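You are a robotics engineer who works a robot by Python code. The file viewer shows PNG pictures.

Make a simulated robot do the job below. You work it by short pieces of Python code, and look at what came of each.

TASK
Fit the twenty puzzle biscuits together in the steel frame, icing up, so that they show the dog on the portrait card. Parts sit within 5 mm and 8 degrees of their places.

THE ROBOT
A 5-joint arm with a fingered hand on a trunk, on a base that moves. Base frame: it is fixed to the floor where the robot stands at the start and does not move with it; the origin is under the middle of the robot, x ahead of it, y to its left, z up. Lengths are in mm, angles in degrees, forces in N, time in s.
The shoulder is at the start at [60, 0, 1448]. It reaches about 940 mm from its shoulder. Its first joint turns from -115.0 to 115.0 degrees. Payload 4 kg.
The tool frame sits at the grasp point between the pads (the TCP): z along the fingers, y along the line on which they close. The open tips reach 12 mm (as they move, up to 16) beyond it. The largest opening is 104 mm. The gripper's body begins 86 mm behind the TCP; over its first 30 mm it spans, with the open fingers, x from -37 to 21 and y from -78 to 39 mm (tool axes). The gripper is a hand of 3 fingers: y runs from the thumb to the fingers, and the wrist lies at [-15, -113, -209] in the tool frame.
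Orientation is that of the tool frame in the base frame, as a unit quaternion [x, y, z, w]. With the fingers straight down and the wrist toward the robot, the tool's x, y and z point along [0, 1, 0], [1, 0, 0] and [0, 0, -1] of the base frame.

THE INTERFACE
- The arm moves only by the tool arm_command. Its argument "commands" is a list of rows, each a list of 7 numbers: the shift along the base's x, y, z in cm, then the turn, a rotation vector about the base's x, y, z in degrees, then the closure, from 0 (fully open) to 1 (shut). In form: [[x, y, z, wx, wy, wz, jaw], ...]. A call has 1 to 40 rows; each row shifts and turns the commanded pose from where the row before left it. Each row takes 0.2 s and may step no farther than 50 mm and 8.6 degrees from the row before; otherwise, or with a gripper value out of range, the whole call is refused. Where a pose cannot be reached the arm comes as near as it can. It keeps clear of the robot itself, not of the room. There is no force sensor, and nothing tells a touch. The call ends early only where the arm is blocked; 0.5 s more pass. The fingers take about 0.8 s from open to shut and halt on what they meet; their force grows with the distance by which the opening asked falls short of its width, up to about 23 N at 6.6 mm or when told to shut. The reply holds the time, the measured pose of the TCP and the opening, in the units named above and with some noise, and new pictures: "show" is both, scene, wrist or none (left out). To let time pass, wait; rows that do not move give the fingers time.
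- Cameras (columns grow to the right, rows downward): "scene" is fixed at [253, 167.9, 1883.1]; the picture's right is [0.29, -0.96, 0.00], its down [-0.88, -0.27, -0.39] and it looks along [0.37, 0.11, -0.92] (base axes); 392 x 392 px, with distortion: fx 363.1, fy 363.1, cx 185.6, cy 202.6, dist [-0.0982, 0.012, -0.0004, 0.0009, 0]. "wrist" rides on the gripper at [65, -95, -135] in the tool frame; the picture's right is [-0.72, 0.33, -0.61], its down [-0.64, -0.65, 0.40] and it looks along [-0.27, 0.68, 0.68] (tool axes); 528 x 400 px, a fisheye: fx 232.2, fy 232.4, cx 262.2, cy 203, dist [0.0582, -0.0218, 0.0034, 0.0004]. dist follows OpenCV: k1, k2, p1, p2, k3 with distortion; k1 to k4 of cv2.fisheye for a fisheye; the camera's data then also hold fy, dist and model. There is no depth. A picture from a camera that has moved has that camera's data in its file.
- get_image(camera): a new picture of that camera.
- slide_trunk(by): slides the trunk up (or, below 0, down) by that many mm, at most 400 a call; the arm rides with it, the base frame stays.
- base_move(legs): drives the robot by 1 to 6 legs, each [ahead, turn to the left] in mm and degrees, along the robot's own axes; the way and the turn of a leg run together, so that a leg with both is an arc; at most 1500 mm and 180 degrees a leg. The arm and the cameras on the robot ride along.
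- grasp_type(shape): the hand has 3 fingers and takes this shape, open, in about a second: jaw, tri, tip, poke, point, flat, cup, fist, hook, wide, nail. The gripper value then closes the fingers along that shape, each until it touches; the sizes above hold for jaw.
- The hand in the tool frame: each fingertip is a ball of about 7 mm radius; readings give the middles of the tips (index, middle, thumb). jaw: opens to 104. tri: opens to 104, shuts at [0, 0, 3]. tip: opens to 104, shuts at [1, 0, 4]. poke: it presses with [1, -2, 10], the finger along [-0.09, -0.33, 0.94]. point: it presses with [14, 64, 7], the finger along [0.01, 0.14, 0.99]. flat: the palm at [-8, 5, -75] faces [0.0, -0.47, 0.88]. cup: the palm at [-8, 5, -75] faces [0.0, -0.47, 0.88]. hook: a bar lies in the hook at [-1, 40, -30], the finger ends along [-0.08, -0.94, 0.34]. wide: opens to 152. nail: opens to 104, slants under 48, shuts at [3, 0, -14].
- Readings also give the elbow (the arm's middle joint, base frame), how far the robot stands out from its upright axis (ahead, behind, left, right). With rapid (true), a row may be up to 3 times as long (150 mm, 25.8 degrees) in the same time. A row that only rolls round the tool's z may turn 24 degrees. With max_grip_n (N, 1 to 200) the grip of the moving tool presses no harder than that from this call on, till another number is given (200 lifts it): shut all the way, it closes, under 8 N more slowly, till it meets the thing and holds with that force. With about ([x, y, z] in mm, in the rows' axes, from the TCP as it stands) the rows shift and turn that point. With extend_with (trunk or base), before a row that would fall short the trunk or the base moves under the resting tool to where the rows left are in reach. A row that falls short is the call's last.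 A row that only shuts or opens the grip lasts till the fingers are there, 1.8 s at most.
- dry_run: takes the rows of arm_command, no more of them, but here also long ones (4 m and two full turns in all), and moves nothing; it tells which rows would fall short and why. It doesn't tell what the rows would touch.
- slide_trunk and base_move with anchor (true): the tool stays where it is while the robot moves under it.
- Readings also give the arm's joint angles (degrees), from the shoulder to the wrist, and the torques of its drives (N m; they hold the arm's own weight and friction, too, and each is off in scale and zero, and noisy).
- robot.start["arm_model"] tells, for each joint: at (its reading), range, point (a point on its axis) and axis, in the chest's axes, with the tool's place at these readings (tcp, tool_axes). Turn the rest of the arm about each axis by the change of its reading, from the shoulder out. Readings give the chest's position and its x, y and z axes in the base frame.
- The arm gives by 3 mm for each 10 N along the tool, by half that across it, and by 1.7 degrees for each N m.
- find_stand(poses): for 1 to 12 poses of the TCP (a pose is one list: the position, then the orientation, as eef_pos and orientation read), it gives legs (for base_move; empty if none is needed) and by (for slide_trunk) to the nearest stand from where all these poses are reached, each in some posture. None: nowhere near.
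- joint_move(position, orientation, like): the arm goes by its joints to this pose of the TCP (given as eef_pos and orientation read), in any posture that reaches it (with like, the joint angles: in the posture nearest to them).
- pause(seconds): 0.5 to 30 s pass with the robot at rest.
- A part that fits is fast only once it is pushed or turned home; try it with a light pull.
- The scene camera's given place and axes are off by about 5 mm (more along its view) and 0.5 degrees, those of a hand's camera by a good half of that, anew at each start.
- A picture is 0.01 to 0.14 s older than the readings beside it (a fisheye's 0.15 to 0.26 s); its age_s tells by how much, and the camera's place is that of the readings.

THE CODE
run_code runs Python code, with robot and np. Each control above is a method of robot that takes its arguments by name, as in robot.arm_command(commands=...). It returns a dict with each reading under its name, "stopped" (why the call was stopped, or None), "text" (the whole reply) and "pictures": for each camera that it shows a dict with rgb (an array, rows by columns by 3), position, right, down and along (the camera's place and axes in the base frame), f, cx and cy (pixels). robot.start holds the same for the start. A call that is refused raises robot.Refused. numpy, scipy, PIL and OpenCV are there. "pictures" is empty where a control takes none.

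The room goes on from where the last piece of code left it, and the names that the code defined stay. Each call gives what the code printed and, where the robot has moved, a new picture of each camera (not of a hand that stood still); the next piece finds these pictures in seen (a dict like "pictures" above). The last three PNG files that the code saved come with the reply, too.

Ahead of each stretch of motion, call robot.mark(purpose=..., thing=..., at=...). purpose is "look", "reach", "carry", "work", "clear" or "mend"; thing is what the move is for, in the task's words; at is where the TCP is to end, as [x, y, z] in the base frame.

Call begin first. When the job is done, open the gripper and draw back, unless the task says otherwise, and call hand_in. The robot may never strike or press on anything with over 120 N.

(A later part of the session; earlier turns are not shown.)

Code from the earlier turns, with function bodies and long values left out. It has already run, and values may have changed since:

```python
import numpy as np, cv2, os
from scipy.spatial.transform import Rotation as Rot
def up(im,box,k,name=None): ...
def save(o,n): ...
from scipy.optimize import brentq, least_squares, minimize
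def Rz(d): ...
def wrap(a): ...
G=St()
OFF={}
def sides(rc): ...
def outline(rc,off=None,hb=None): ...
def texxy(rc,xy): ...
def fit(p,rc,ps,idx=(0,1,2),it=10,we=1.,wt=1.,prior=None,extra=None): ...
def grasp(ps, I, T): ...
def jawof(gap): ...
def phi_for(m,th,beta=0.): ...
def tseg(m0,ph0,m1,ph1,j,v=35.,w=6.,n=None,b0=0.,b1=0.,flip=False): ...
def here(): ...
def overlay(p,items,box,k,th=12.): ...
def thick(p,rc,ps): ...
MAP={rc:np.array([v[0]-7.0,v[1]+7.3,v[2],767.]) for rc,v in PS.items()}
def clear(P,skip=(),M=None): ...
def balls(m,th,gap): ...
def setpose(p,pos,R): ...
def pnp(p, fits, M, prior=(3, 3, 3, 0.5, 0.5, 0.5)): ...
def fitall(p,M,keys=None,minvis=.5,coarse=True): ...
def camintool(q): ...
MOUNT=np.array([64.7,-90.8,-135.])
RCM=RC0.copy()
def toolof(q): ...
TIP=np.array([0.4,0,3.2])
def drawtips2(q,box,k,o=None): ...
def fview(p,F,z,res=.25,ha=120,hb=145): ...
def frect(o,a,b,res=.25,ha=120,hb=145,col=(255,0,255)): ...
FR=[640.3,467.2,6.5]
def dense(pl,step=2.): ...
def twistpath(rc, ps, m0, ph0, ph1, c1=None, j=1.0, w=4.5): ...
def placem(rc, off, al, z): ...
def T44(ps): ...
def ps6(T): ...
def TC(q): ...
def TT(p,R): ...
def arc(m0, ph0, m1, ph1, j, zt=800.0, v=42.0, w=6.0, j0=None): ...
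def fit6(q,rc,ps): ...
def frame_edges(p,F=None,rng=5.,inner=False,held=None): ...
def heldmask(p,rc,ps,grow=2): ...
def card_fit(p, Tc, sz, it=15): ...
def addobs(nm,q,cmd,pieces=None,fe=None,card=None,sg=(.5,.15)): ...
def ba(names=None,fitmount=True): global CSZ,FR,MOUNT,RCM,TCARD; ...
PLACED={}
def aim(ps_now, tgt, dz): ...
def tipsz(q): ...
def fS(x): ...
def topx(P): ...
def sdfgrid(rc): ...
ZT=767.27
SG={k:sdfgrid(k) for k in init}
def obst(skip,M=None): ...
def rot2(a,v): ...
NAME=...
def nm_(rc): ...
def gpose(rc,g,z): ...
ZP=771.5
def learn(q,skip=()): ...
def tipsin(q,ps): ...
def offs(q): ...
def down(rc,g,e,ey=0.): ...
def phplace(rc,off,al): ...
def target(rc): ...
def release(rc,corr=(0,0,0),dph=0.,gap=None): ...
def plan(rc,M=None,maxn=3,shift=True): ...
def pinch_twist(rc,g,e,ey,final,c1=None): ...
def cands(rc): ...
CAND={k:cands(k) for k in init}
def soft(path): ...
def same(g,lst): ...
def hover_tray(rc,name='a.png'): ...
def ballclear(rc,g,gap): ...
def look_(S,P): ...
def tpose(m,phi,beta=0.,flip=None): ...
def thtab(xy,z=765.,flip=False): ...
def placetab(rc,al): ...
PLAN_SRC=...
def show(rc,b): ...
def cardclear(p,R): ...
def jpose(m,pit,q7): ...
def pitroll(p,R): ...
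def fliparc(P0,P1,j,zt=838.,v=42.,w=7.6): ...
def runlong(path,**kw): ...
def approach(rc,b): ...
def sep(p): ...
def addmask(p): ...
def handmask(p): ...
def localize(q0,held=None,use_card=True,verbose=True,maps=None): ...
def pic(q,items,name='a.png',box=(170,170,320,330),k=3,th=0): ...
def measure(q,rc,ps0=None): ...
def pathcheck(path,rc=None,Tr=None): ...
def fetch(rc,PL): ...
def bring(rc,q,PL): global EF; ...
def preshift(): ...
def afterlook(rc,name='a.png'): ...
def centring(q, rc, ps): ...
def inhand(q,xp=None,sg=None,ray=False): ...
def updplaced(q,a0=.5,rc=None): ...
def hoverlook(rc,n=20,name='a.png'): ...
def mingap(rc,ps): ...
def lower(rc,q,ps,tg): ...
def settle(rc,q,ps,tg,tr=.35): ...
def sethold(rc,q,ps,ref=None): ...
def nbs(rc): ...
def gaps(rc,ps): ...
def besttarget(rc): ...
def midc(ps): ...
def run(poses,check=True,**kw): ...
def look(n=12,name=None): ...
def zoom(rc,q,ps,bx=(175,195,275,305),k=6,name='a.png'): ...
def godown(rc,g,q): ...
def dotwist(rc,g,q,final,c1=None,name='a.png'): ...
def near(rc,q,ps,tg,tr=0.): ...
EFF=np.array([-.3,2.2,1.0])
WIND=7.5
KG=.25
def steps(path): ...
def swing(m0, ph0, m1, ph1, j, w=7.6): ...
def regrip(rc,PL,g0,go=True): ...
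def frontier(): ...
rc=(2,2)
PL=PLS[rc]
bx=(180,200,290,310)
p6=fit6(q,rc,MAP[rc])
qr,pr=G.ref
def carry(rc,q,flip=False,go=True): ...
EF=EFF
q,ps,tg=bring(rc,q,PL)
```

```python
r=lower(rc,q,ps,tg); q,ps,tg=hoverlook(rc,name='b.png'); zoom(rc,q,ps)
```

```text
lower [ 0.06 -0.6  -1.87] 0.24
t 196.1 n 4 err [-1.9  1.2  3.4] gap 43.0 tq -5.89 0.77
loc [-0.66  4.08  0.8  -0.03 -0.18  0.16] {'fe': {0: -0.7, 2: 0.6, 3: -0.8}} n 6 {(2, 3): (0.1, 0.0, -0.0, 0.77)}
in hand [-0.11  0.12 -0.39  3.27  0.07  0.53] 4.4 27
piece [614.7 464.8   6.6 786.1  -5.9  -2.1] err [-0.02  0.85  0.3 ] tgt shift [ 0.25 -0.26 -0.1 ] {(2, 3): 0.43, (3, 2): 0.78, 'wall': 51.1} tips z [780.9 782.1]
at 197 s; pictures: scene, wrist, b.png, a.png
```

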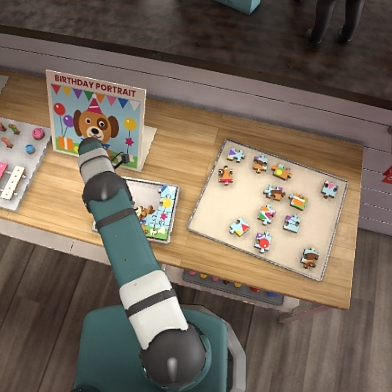

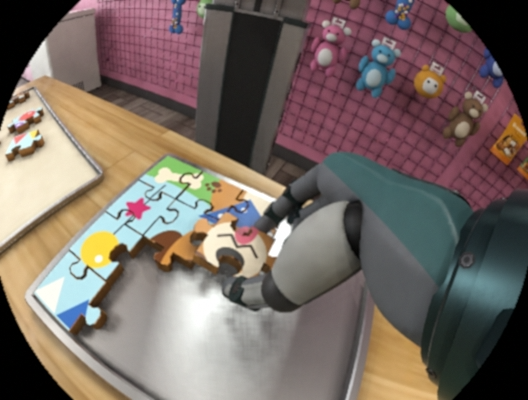

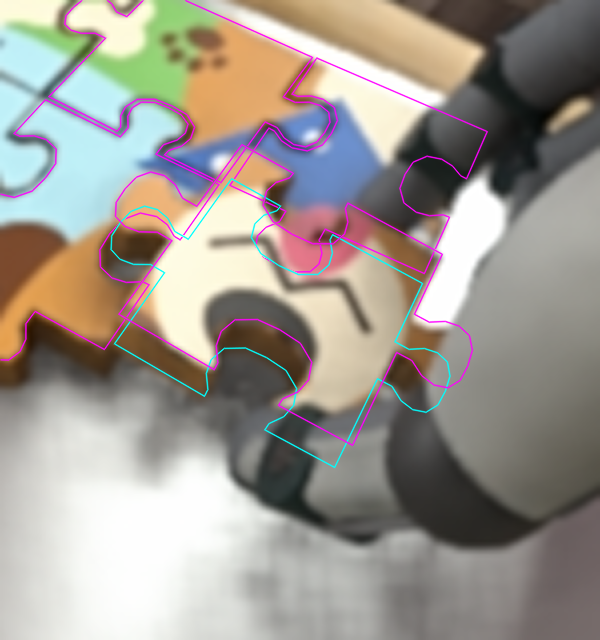

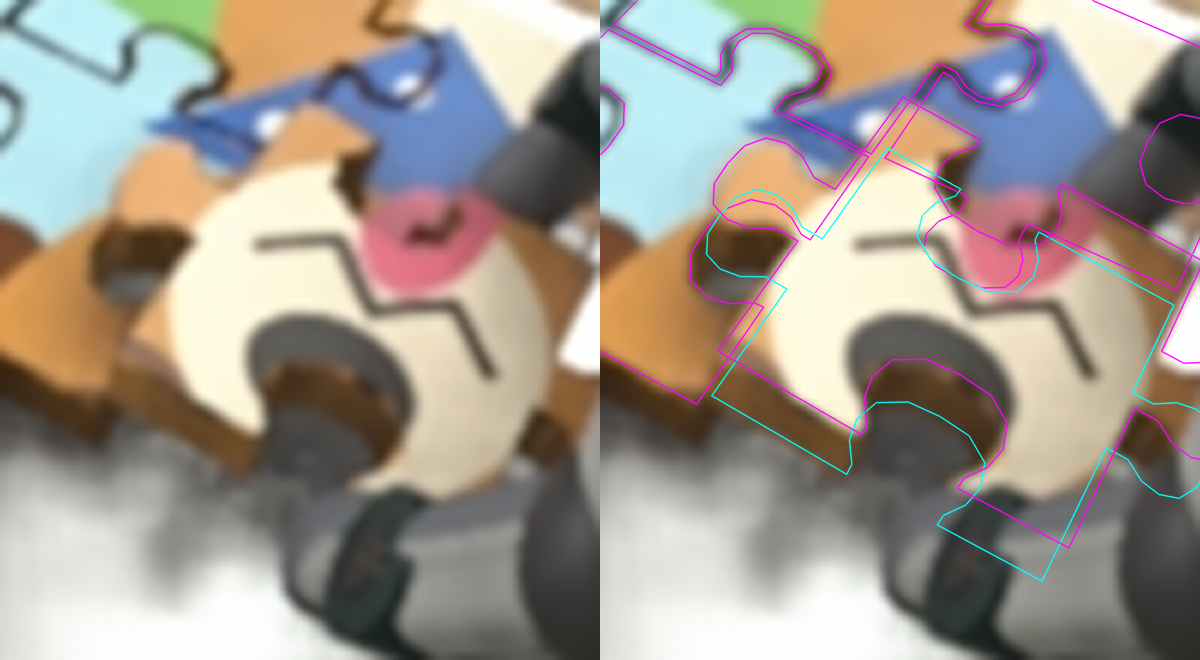

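```python
h=here(); m=h[0]+[0,-1.3,-1.7]; r=run([(*tpose(m,h[2]),1.),(*tpose(m,h[2]),1.)]); q,ps,tg=hoverlook(rc,name='b.png'); zoom(rc,q,ps); print(preshift())
```

```text
t 197.5 n 2 err [-0.7  2.3  2.2] gap 43.0 tq -5.72 0.67
loc [-0.66  3.9   0.68 -0.24 -0.06  0.02] {'fe': {0: -0.5, 2: 0.4, 3: -0.8}} n 6 {(2, 3): (-0.0, -0.0, -0.1, 0.76)}
in hand [-0.12  0.13 -0.43  2.86 -0.03  0.54] 4.4 26
piece [614.6 463.3   6.4 784.2  -5.7  -1.8] err [-0.11 -0.65  0.09] tgt shift [ 0.25 -0.26 -0.13] {(2, 3): 1.32, (3, 2): 0.84, 'wall': 50.9} tips z [779.2 780.2]
[ 0.07947634 -0.4936431   0.        ]
at 198 s; pictures: scene, wrist, b.png, a.png
```

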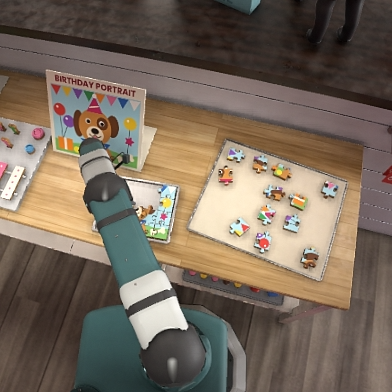

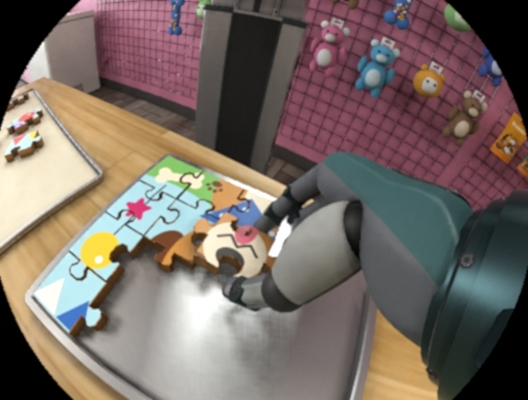

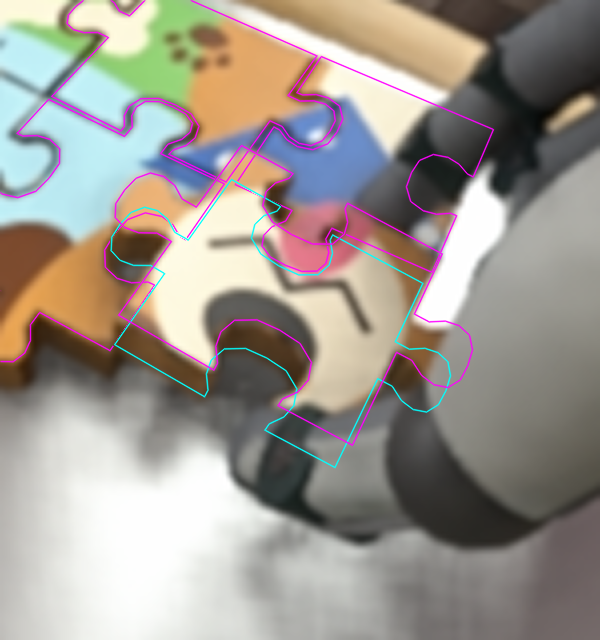

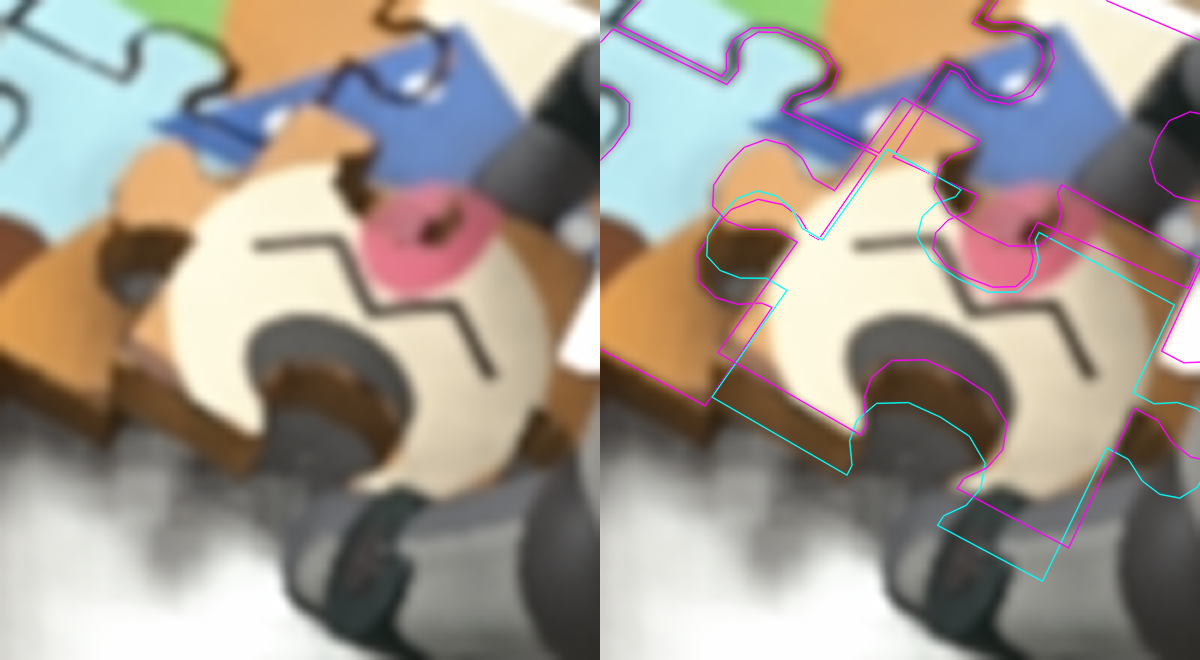

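```python
t=G.r['fingertips']; q=release(rc,(0,0,0),0,gap=t[0][1]-t[2][1]+1.5)
```

```text
t 199.9 n 4 err [-2.8  1.2  2.8] gap 61.7 tq -5.63 0.79
loc [-0.65  3.32  0.37 -0.26 -0.03 -0.14] {'fe': {0: -0.4, 1: -0.8, 2: 0.5, 3: -0.5}} n 7 {(3, 2): (-0.9, -0.2, 0.5, 0.51)}
PLACED (2, 2) [-0.45  0.9   1.37] 0.9 8.8 dz,tilt 1.1 [-1.3 -1.8] {(2, 3): 0.25, (3, 2): 0.88, 'wall': 50.0}
at 200 s; pictures: scene, wrist, a.png
```

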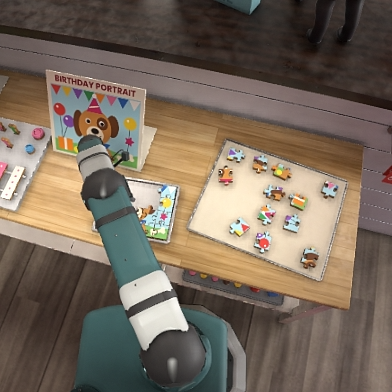

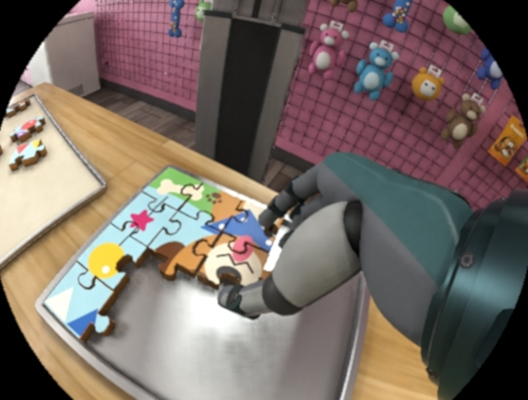

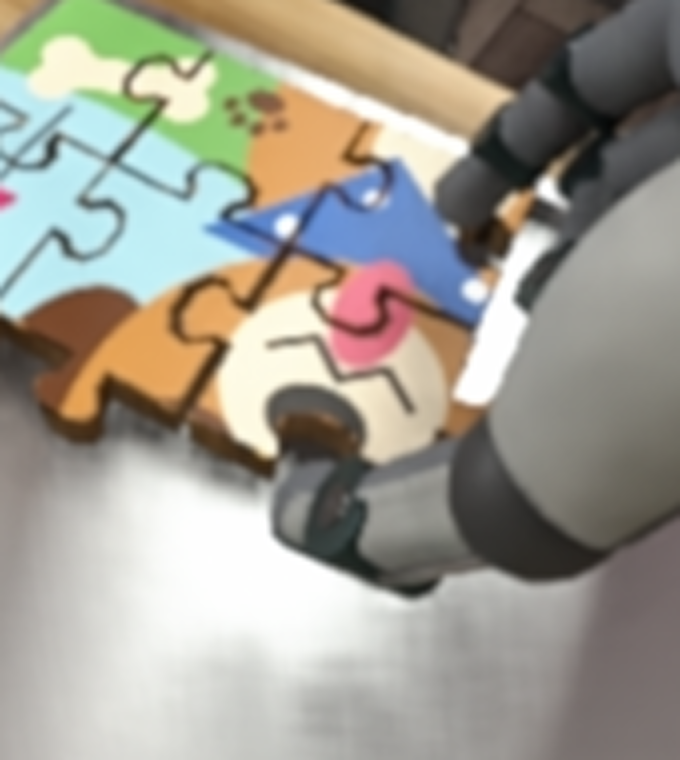

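```python
PLS={}
for k in frontier(): PLS[k]=plan(k); show(k,PLS[k])
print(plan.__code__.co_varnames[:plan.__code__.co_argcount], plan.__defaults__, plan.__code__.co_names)
for k in [(1,3),(3,1)]:
    print(k,[(kd,OFF.get(key)) for _,key,kd in sides(k)]); print([(g['al'],int(g['dev']),round(float(g['d'])),float(g['mg']),g['nh']) for g in CAND[k]])
```

```text
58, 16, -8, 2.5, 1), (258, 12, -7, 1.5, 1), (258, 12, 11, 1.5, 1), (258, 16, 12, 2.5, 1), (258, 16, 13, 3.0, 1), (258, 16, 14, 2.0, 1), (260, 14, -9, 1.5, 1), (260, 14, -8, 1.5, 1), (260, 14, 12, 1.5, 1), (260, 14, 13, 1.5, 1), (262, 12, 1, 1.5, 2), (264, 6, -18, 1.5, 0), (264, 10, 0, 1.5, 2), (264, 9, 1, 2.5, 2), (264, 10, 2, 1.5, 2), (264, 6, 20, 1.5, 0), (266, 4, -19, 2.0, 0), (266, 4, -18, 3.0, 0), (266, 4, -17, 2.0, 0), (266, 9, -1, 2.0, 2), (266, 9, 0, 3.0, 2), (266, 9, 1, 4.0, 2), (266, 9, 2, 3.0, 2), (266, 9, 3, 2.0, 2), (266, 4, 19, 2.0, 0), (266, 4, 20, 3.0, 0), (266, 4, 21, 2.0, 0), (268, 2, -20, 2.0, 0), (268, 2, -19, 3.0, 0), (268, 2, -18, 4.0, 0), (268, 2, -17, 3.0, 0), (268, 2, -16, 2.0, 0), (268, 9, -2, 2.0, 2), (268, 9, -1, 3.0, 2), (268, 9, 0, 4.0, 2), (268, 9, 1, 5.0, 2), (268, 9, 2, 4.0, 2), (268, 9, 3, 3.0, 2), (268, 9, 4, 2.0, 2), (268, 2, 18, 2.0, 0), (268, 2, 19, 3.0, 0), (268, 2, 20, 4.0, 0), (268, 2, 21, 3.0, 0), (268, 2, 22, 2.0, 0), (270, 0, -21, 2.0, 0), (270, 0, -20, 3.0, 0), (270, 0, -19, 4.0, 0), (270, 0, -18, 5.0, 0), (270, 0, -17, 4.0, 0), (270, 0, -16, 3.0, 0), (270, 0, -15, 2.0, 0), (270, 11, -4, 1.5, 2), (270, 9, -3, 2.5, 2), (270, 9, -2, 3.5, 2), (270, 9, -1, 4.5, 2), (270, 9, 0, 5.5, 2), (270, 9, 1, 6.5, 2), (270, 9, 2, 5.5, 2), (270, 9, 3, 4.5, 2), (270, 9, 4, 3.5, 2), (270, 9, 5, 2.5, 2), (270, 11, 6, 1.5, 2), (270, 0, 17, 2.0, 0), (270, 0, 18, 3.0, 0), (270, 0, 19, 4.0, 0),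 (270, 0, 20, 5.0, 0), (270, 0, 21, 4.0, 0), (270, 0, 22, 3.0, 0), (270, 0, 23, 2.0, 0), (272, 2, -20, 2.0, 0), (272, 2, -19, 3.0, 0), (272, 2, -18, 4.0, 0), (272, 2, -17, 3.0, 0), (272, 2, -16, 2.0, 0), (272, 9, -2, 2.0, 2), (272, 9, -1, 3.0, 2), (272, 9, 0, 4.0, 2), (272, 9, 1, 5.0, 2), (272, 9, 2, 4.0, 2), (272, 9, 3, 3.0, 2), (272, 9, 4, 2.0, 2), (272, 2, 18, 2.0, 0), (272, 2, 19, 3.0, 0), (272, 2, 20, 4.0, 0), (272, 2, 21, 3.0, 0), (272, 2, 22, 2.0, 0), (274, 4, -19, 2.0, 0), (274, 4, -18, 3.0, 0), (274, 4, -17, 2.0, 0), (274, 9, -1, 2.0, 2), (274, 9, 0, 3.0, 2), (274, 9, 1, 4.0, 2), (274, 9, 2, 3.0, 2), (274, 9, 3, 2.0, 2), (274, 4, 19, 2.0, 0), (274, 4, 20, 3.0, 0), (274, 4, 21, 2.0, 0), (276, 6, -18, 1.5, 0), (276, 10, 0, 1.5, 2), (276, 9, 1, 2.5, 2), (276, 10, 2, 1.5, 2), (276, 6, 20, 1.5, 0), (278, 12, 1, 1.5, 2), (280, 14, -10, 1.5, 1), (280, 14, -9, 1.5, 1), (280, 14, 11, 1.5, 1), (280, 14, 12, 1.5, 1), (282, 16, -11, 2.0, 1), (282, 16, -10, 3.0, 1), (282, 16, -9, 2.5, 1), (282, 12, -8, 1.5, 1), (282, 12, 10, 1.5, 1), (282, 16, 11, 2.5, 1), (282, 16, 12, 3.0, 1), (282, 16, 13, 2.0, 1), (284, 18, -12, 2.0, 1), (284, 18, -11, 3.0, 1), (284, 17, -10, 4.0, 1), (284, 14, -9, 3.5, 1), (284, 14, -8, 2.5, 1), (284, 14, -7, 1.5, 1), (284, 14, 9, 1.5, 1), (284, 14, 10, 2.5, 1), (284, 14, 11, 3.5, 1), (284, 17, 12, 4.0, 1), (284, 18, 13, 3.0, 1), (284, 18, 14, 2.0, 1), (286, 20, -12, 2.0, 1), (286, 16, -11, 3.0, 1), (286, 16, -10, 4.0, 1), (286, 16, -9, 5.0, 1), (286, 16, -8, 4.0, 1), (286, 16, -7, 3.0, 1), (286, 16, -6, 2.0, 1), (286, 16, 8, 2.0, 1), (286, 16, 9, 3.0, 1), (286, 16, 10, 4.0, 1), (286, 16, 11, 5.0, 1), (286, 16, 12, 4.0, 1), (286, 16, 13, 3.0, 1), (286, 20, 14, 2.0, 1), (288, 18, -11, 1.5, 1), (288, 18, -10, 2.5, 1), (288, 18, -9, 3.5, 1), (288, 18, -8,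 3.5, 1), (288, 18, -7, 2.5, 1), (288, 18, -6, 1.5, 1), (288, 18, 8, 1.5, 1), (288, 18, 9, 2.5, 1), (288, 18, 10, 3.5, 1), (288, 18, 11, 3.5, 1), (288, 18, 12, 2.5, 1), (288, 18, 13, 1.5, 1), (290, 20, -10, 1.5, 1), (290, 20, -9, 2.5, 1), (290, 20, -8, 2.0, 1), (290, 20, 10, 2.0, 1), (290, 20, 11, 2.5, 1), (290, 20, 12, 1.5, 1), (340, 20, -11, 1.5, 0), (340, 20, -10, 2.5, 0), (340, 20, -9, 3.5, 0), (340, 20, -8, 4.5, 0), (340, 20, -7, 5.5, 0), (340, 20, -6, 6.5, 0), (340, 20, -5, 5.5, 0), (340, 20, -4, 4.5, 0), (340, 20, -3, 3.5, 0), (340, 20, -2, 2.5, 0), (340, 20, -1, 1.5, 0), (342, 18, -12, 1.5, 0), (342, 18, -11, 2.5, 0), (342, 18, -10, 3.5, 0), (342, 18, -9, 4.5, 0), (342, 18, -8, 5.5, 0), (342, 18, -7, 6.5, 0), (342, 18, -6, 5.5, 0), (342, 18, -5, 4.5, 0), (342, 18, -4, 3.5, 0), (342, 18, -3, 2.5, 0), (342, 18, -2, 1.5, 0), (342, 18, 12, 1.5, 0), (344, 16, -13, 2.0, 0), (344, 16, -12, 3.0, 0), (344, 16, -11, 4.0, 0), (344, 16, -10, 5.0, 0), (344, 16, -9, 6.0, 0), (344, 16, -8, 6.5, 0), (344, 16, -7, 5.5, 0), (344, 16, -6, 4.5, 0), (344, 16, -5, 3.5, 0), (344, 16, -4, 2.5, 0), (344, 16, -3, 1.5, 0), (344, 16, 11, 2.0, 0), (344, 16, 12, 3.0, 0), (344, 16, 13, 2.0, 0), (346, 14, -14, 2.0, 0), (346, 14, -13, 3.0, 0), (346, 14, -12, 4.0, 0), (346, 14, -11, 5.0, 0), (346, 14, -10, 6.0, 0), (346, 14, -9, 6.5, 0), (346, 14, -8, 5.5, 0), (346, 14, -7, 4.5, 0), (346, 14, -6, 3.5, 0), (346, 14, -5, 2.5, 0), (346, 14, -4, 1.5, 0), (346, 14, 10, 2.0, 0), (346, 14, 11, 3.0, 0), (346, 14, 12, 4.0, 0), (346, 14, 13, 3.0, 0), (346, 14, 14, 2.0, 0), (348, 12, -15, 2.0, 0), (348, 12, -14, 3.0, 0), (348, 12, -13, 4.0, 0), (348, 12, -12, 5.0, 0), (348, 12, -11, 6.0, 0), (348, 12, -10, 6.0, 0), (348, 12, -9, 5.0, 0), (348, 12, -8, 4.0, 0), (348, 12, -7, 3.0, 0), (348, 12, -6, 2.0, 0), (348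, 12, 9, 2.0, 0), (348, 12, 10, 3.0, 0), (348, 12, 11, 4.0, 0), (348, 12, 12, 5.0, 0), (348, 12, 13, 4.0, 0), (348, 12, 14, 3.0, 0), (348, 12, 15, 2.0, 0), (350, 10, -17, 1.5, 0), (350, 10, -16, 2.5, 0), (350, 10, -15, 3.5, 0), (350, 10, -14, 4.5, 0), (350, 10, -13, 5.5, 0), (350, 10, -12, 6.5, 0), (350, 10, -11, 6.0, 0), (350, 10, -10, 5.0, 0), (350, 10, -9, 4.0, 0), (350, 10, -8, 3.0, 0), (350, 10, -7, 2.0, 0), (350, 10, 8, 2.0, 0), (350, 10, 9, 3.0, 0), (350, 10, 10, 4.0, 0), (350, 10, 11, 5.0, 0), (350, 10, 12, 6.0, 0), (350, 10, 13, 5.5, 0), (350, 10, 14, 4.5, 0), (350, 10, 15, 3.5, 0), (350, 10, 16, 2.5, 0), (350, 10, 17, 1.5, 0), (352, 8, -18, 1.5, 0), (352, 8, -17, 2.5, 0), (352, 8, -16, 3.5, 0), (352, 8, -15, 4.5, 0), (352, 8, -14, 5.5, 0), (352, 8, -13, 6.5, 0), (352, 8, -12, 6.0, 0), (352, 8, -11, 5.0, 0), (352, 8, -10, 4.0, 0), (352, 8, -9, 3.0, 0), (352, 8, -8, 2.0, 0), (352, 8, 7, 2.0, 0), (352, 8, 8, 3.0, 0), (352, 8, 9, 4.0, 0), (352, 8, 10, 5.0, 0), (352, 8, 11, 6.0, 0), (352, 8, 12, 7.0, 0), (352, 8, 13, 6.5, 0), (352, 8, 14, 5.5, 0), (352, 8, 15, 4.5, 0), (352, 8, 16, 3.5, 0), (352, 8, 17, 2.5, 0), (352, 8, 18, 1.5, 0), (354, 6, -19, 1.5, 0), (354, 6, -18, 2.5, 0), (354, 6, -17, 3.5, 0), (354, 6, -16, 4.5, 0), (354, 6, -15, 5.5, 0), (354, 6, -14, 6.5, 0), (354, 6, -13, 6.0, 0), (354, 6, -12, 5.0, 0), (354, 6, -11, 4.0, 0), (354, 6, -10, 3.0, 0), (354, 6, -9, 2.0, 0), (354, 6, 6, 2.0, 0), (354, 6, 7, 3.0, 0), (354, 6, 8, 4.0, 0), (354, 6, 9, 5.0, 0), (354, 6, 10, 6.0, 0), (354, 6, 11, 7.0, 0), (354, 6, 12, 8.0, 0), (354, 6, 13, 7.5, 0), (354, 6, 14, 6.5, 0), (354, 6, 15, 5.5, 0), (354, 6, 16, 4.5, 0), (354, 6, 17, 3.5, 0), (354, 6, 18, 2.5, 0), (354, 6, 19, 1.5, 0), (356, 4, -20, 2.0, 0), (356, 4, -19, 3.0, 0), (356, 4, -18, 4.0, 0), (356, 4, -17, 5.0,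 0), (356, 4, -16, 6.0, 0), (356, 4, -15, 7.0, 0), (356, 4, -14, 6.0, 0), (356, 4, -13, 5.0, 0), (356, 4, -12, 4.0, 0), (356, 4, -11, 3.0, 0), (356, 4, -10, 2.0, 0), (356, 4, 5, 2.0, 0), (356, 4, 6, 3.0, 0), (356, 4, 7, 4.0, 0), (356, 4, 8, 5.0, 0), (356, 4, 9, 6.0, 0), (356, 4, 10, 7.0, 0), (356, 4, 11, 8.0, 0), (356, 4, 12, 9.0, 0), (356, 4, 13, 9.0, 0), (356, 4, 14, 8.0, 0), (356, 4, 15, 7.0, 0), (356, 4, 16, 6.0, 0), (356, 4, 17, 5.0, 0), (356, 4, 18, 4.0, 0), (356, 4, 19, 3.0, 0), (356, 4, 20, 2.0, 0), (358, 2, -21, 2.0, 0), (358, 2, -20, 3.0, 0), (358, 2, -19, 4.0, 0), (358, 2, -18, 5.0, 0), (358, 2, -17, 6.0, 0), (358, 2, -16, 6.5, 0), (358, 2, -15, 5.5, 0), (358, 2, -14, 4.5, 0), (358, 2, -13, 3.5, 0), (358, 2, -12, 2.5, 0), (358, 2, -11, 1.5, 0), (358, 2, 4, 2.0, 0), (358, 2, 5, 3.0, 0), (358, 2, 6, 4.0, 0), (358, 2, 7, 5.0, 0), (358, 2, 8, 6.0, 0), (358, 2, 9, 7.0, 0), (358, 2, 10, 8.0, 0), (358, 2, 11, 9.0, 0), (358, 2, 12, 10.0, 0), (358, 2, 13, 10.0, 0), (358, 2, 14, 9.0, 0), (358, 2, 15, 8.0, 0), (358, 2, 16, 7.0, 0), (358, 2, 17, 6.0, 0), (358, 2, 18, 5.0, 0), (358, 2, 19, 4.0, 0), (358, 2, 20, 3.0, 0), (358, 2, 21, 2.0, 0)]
at 200 s; pictures: none, as the robot has not moved
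```

```python
for k in PLS: show(k,PLS[k])
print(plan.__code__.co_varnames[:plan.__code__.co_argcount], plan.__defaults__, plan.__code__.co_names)
for k in sorted(MAP):
    if k not in PLACED: print(k,NAME[k],MAP[k][:3].round(0),[(kd,OFF.get(key)) for _,key,kd in sides(k)])
import linecache
print(plan.__code__.co_filename)
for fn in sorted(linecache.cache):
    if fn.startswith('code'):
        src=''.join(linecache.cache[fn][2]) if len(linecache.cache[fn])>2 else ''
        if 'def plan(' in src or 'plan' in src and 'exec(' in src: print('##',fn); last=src
print(last[:6000])
```

```text
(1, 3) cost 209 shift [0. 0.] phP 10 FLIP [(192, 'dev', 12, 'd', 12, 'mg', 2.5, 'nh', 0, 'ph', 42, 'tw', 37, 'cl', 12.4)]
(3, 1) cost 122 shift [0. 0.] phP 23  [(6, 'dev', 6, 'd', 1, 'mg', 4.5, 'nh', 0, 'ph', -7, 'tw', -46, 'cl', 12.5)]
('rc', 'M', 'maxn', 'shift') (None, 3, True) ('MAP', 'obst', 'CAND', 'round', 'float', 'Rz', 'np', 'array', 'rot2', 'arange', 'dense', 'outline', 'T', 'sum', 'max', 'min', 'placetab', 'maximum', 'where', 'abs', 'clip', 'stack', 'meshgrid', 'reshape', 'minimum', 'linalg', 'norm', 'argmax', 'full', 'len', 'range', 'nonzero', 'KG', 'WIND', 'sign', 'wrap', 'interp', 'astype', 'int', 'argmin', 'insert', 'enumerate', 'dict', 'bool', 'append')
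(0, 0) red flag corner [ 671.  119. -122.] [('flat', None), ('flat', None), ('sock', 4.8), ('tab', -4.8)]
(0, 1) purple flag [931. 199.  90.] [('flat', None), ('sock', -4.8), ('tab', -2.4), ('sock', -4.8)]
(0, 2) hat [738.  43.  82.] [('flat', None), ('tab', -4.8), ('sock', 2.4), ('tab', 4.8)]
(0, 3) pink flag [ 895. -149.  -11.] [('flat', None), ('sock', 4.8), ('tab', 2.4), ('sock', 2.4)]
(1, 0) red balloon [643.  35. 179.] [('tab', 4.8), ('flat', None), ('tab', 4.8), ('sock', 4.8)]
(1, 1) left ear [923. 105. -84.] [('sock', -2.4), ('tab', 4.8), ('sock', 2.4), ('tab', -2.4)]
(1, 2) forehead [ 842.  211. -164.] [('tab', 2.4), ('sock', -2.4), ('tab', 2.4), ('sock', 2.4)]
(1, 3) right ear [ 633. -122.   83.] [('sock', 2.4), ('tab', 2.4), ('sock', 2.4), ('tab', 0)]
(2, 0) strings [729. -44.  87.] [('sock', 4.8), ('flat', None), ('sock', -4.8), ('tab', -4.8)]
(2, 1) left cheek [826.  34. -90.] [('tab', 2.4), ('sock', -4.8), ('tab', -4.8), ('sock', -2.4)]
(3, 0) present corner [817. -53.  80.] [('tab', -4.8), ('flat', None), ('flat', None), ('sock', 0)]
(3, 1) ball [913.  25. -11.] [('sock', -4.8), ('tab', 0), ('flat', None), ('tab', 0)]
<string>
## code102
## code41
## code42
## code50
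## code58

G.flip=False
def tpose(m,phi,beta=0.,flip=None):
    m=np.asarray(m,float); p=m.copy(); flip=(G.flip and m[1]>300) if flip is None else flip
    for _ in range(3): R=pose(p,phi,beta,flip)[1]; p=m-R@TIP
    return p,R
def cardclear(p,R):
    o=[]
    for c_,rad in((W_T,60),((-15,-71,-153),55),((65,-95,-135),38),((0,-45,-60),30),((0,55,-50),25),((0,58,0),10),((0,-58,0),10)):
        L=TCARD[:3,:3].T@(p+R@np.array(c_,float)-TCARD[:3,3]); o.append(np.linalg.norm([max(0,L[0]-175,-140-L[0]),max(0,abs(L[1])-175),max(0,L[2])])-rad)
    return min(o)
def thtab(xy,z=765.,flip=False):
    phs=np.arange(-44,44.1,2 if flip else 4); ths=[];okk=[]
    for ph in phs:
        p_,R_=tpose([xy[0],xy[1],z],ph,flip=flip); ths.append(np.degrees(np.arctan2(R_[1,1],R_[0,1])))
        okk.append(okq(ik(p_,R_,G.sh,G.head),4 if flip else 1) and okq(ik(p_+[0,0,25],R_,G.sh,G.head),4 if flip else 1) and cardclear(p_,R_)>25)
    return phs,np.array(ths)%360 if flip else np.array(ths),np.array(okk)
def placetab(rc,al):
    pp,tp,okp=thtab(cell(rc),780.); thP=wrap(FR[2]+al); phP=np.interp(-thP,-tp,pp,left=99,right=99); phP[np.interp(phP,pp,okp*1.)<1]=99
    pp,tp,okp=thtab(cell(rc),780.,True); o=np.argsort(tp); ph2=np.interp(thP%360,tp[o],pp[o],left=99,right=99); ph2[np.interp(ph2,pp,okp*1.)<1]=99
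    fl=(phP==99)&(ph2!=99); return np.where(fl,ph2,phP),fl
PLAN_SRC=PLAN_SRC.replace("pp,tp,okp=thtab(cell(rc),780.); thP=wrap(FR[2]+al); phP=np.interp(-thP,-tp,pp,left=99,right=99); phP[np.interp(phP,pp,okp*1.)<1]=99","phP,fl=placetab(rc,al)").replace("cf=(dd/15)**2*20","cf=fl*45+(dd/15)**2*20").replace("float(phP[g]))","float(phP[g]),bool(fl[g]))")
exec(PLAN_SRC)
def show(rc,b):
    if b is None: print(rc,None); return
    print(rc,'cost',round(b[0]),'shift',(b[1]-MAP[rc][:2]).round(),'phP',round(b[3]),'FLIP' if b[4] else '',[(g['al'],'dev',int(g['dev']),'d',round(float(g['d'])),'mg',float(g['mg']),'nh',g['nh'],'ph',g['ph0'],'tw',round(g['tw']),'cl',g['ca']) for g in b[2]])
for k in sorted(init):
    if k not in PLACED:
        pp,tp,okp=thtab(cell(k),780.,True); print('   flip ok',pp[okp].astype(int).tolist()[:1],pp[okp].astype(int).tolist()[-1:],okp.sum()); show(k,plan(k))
at 200 s; pictures: none, as the robot has not moved
```

```python
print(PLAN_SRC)
for k in sorted(MAP):
    if k not in PLACED: show(k,plan(k))
```

```text
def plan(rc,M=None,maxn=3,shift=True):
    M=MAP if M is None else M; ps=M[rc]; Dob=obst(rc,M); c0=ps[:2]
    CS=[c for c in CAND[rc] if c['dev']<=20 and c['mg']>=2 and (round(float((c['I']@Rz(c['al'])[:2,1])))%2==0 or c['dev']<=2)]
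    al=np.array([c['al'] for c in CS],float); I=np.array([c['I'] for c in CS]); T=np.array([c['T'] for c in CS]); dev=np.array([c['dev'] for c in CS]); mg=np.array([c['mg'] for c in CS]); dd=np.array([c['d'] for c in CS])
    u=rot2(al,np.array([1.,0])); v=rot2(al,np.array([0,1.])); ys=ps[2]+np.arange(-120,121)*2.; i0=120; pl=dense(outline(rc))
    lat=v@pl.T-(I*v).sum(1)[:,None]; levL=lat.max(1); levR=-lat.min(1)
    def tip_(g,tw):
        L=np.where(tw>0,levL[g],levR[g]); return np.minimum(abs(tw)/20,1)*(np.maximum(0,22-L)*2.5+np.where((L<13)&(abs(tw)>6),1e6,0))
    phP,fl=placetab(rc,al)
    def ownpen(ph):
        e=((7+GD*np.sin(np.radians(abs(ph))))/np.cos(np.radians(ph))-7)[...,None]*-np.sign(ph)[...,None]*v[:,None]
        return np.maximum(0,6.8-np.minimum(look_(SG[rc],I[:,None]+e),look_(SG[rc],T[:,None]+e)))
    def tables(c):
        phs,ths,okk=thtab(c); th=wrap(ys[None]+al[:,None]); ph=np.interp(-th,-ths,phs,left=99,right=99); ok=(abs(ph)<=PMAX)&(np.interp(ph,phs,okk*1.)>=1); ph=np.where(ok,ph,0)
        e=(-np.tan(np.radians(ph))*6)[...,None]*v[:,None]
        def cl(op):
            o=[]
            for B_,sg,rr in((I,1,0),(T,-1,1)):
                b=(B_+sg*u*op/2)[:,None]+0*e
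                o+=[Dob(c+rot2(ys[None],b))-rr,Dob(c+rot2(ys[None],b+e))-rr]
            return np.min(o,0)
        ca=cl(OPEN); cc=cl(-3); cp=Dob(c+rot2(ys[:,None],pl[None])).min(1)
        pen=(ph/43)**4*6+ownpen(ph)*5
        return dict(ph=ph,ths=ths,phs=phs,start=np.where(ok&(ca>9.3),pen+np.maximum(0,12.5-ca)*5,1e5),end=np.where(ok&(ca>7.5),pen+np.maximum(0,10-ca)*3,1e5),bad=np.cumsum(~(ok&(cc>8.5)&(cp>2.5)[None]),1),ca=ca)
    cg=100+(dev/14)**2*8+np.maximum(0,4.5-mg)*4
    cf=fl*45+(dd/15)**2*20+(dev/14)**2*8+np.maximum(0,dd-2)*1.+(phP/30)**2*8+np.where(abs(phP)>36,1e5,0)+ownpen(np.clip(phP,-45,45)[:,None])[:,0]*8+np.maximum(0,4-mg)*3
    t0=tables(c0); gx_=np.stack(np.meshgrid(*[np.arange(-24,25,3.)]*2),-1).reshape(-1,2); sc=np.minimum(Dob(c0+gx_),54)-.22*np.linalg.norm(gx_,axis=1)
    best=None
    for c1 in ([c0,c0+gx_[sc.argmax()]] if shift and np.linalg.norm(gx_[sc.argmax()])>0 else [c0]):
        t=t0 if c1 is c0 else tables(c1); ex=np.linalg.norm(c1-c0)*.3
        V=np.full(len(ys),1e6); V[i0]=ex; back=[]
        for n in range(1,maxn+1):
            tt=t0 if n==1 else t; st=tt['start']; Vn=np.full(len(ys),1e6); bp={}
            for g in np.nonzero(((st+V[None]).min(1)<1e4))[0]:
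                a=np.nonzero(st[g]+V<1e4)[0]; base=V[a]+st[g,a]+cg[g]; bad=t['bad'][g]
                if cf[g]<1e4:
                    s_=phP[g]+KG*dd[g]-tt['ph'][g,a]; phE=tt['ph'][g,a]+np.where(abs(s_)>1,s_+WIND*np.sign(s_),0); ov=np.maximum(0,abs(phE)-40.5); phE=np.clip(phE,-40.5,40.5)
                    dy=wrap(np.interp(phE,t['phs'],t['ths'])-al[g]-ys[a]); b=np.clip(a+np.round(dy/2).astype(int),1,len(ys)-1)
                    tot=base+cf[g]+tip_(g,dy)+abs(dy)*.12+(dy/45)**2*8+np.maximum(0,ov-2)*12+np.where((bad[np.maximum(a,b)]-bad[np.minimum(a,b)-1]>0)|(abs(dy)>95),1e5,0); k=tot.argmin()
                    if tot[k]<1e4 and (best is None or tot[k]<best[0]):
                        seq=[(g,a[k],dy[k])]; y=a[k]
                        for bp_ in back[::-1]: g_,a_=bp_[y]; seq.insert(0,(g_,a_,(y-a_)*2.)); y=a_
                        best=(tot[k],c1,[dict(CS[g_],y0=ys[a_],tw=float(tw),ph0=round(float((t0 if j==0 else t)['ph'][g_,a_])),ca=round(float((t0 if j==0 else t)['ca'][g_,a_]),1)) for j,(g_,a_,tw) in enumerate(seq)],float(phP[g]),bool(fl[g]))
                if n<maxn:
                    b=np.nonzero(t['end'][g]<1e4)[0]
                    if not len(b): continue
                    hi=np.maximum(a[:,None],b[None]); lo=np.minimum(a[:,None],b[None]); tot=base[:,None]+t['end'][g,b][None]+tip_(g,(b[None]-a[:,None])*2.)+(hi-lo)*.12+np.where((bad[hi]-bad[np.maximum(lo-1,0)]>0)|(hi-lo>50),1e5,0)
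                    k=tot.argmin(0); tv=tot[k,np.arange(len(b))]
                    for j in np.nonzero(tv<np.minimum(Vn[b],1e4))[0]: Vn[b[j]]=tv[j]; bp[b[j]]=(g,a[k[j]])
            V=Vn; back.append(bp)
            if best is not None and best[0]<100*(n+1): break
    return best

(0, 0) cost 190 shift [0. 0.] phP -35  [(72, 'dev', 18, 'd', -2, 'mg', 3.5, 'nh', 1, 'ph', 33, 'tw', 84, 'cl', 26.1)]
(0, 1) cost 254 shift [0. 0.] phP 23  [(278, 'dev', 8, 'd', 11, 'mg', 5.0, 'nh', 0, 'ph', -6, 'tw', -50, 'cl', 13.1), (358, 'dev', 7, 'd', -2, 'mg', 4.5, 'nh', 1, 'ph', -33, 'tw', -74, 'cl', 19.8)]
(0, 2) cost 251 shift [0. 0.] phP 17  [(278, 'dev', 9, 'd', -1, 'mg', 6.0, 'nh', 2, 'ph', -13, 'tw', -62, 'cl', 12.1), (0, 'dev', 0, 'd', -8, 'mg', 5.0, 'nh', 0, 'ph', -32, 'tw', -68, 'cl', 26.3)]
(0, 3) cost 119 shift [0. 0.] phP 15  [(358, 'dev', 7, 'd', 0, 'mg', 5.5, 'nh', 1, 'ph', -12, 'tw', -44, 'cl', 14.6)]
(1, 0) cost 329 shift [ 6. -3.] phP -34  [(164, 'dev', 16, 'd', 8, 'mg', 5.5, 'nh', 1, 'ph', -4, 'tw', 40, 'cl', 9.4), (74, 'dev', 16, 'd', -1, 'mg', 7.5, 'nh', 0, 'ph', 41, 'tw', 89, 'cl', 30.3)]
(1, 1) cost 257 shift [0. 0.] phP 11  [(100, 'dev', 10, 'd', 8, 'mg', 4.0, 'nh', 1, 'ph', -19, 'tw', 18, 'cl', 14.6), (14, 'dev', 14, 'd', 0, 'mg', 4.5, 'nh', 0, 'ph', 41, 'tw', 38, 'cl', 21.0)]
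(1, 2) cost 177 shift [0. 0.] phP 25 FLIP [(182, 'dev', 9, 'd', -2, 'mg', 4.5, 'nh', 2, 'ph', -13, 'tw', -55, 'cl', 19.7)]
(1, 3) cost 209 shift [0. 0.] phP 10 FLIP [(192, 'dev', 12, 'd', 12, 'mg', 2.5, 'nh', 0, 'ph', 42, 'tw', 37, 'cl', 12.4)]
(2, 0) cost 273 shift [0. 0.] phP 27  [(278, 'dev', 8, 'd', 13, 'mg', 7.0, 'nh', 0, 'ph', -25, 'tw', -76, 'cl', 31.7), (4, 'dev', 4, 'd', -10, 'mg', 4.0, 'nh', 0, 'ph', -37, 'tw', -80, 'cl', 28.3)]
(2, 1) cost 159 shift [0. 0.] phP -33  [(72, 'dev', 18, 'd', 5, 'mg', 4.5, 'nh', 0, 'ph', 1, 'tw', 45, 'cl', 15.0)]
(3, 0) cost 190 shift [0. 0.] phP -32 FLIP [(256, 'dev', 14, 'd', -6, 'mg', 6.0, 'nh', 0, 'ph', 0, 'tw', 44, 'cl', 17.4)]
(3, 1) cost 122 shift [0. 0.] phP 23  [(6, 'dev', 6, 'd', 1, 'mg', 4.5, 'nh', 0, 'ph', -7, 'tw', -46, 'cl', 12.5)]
at 200 s; pictures: none, as the robot has not moved
```

```python
rc=(1,3); PL=PLS[rc]; r=runlong(approach(rc,PL)); q,ch=hover_tray(rc); print(ch); PL2=plan(rc); show(rc,PL2)
```

```text
rows 45 card 113 lowest [798. 806. 809. 811.] 773.1
t 207.4 n 33 err [0.4 2.1 4.6] gap 61.7 tq -2.06 -0.77
t 210.2 n 12 err [-0.4  1.2  0.9] gap 61.7 tq -0.67 -0.94
loc [ 0.49 -0.86  0.25  0.19  0.09  0.11] {} n 4 {}
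(1, 3) moved [0.5 0.1 0.1] 0.57 4.2 0.39 tex-edge [-0.  -0.2  0.7] {}
set()
(1, 3) cost 208 shift [0. 0.] phP 10 FLIP [(192, 'dev', 12, 'd', 12, 'mg', 2.5, 'nh', 0, 'ph', 42, 'tw', 37, 'cl', 12.5)]
at 211 s; pictures: scene, wrist, a.png
```

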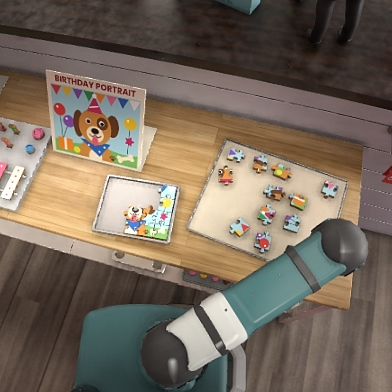

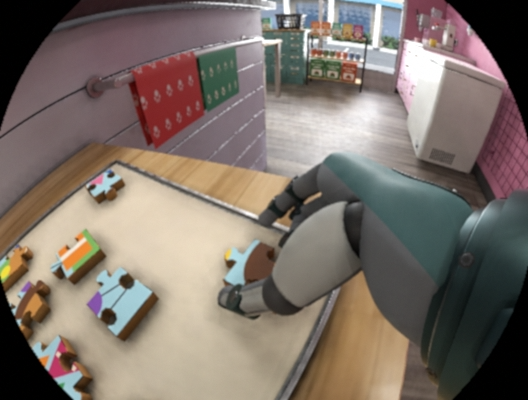

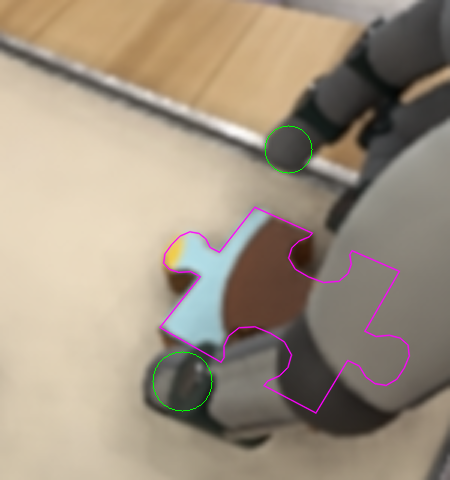

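```python
PL=PL2; g=PL[2][0]; q=godown(rc,g,q); q=dotwist(rc,g,q,True,PL[1]); EF=EFF; carry(rc,q,True,go=False)
```

```text
ball clearance [13.2 57.1]
t 212.2 n 4 err [0.  1.8 3.1] gap 61.7 tq -1.2 -0.9
loc [ 0.21 -0.91  1.15  0.18 -0.1   0.07] {} n 3 {(2, 1): (0.1, -0.2, -1.3, 0.61)}
tips [[-36.1, -19.2, -1.4], [36.7, -3.6, -1.3]] plan [-30.  -18.7] [30.1 -5.9]
twist 43.2 -> 4.1 rows 11 clear (99, None) (99, None)
t 214.4 n 2 err [-0.7  1.5  2.5] gap 42.4 tq -1.2 -1.05
t 217.4 n 12 err [-0.7  1.7  2.2] gap 42.4 tq -2.7 -0.83
loc [ 0.31 -0.72  0.52  0.09 -0.14 -0.16] {} n 5 {}
(1, 3) moved [-0.7  0.7  1.9] 0.6 5.4 0.33 tex-edge [ 0.6 -0.7  2.2] {}
tips [[-26.8, -16.5, -3.5], [29.2, -6.3, -2.4]] 6dof [-0.3  0.8 -0.5  1.5  0.9  2.8]
centring -2.07 refined [ 0.4  -0.16 -0.08 -0.15  0.22  0.89] 2.6
held [ 632.7 -121.8  125.6  767.2    0.     0.3] False expected [668.  419.2   6.7 787.   -1.8  -0.8] spring -4.6 done 0.0 phi 11.0
rows 39 card 68 lowest [766. 784. 795. 802.] 773.8
at 218 s; pictures: scene, wrist, a.png
```

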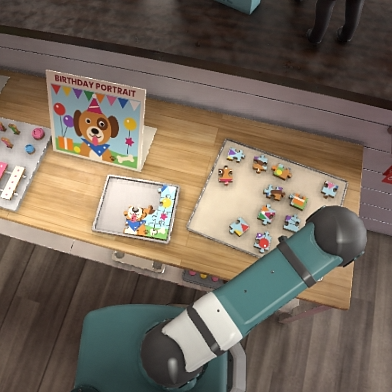

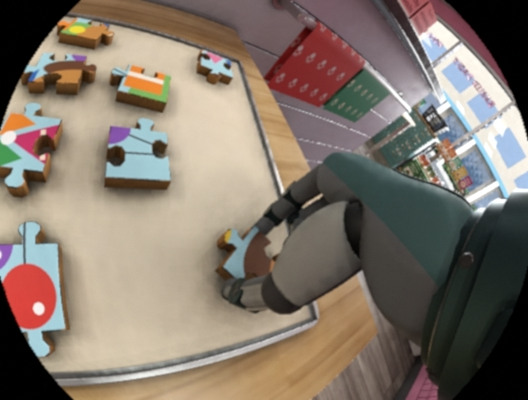

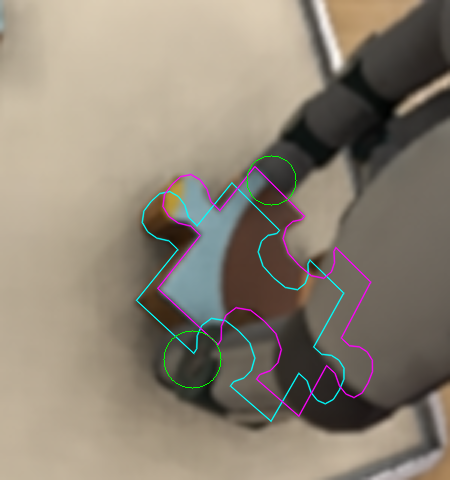

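```python
q,ps,tg=bring(rc,q,PL)
```

```text
centring -2.07 refined [ 0.4  -0.16 -0.08 -0.15  0.22  0.89] 2.6
held [ 632.7 -121.8  125.6  767.2    0.     0.3] False expected [668.  419.2   6.7 787.   -1.8  -0.8] spring -4.6 done 0.0 phi 11.0
rows 39 card 68 lowest [766. 784. 795. 802.] 773.8
t 225.8 n 39 err [-2.5  0.8  2. ] gap 41.9 tq -5.24 0.56
loc [-0.9   2.39  0.9  -0.05 -0.09 -0.07] {'fe': {0: -0.2, 2: 1.2, 3: -0.5}} n 4 {(1, 4): (0.0, -0.1, -0.4, 0.88)}
in hand [-0.35 -0.12 -0.26 -3.   -0.05  0.42] 2.9 45
piece [667.3 421.8   7.1 787.3  -3.4  -1.2] err [-0.33  0.13  0.44] tgt shift [0.01 0.23 0.21] {(1, 4): 1.15, (2, 3): 0.9, 'wall': 38.0} tips z [784.8 786. ]
at 226 s; pictures: scene, wrist, a.png
```

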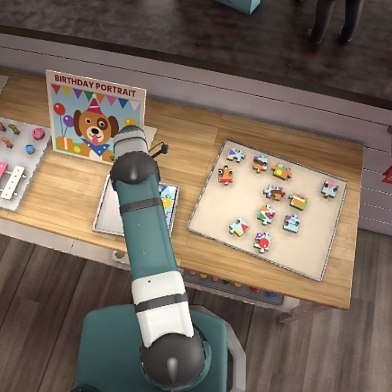

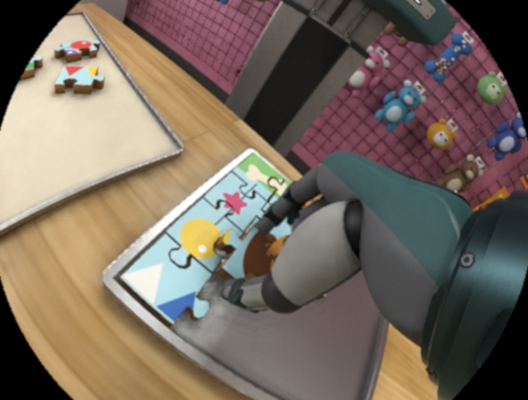

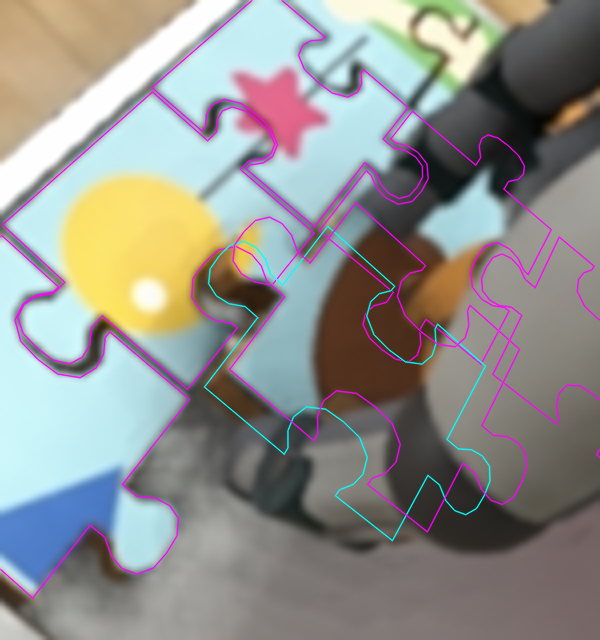

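```python
print(preshift()); q,ps,tg,ok=settle(rc,q,ps,tg)
```

```text
[-0.13542589  0.48131053  0.        ]
lower [ 0.14 -0.05 -5.31] 0.27
t 227.4 n 4 err [-0.1  1.3  2. ] gap 41.9 tq -5.76 0.55
loc [ 0.19  2.61  0.55 -0.04 -0.12  0.18] {'fe': {0: -0.2, 2: 0.9, 3: -0.5}} n 4 {(1, 4): (0.1, -0.0, -0.5, 0.89)}
in hand [-0.32 -0.16 -0.25 -0.52  0.23  0.44] 2.9 17
piece [668.5 422.1   7.  781.1  -6.   -2.3] err [ 1.02 -0.1   0.47] tgt shift [0.04 0.25 0.15] {(1, 4): 0.54, (0, 4): 0.45, (2, 3): 0.8, 'wall': 37.8} tips z [779.1 780.4]
HOLD ON
at 228 s; pictures: scene, wrist, b.png
```

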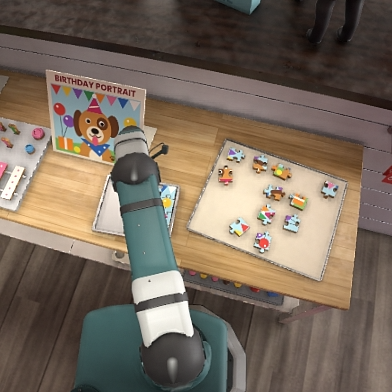

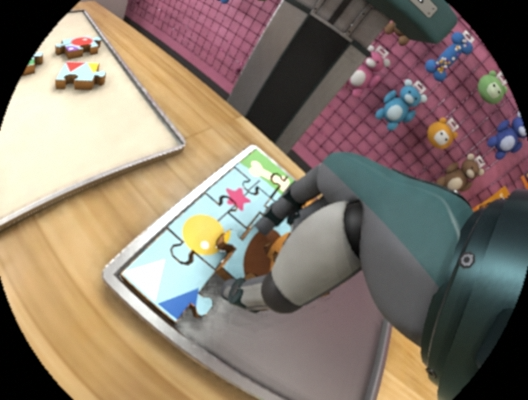

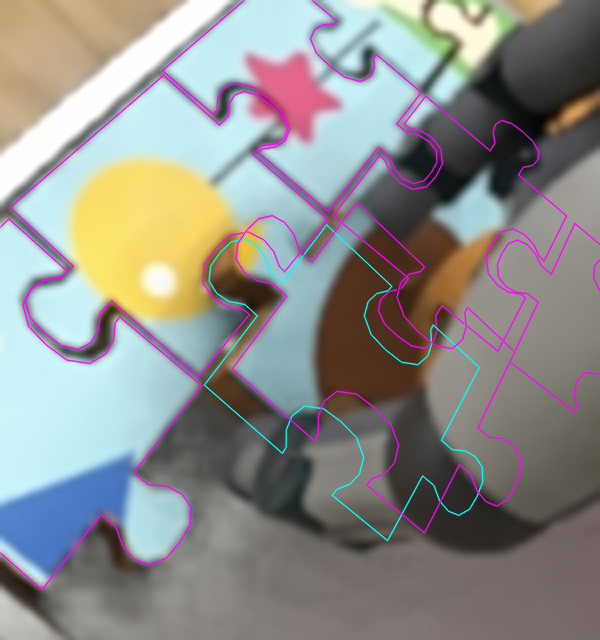

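```python
zoom(rc,q,ps,bx=(195,205,275,305),k=7)
P=(dense(outline(rc),1.)@T44(ps)[:3,:2].T+(T44(ps)@[0,0,-12,1])[:3])
for k,v in nbs(rc):
    d=look_(SG[k],rot2(-v[2],P[:,:2]-v[:2])); o=np.argsort(d)[:60:6]
    print(k,[(*rot2(-FR[2],P[i,:2]-tg[:2]).round(0).tolist(),round(float(P[i,2]-ZP),1),round(float(d[i]),1)) for i in o if d[i]<1.5])
```

```text
(2, 4) []
(1, 4) [(8.0, -32.0, 1.3, 0.5), (-22.0, -24.0, -0.5, 0.6), (6.0, -26.0, 0.5, 0.7), (-16.0, -24.0, -0.3, 0.8), (5.0, -36.0, 1.7, 0.8), (-10.0, -23.0, -0.2, 0.9), (2.0, -36.0, 1.6, 1.2), (0.0, -36.0, 1.6, 1.3), (11.0, -23.0, 0.4, 1.4)]
(0, 4) [(24.0, -23.0, 0.8, 0.4)]
(2, 3) [(-19.0, 9.0, -4.0, 0.9), (-19.0, 10.0, -4.0, 1.1), (-17.0, -6.0, -2.2, 1.4)]
(2, 2) []
at 228 s; pictures: a.png
```

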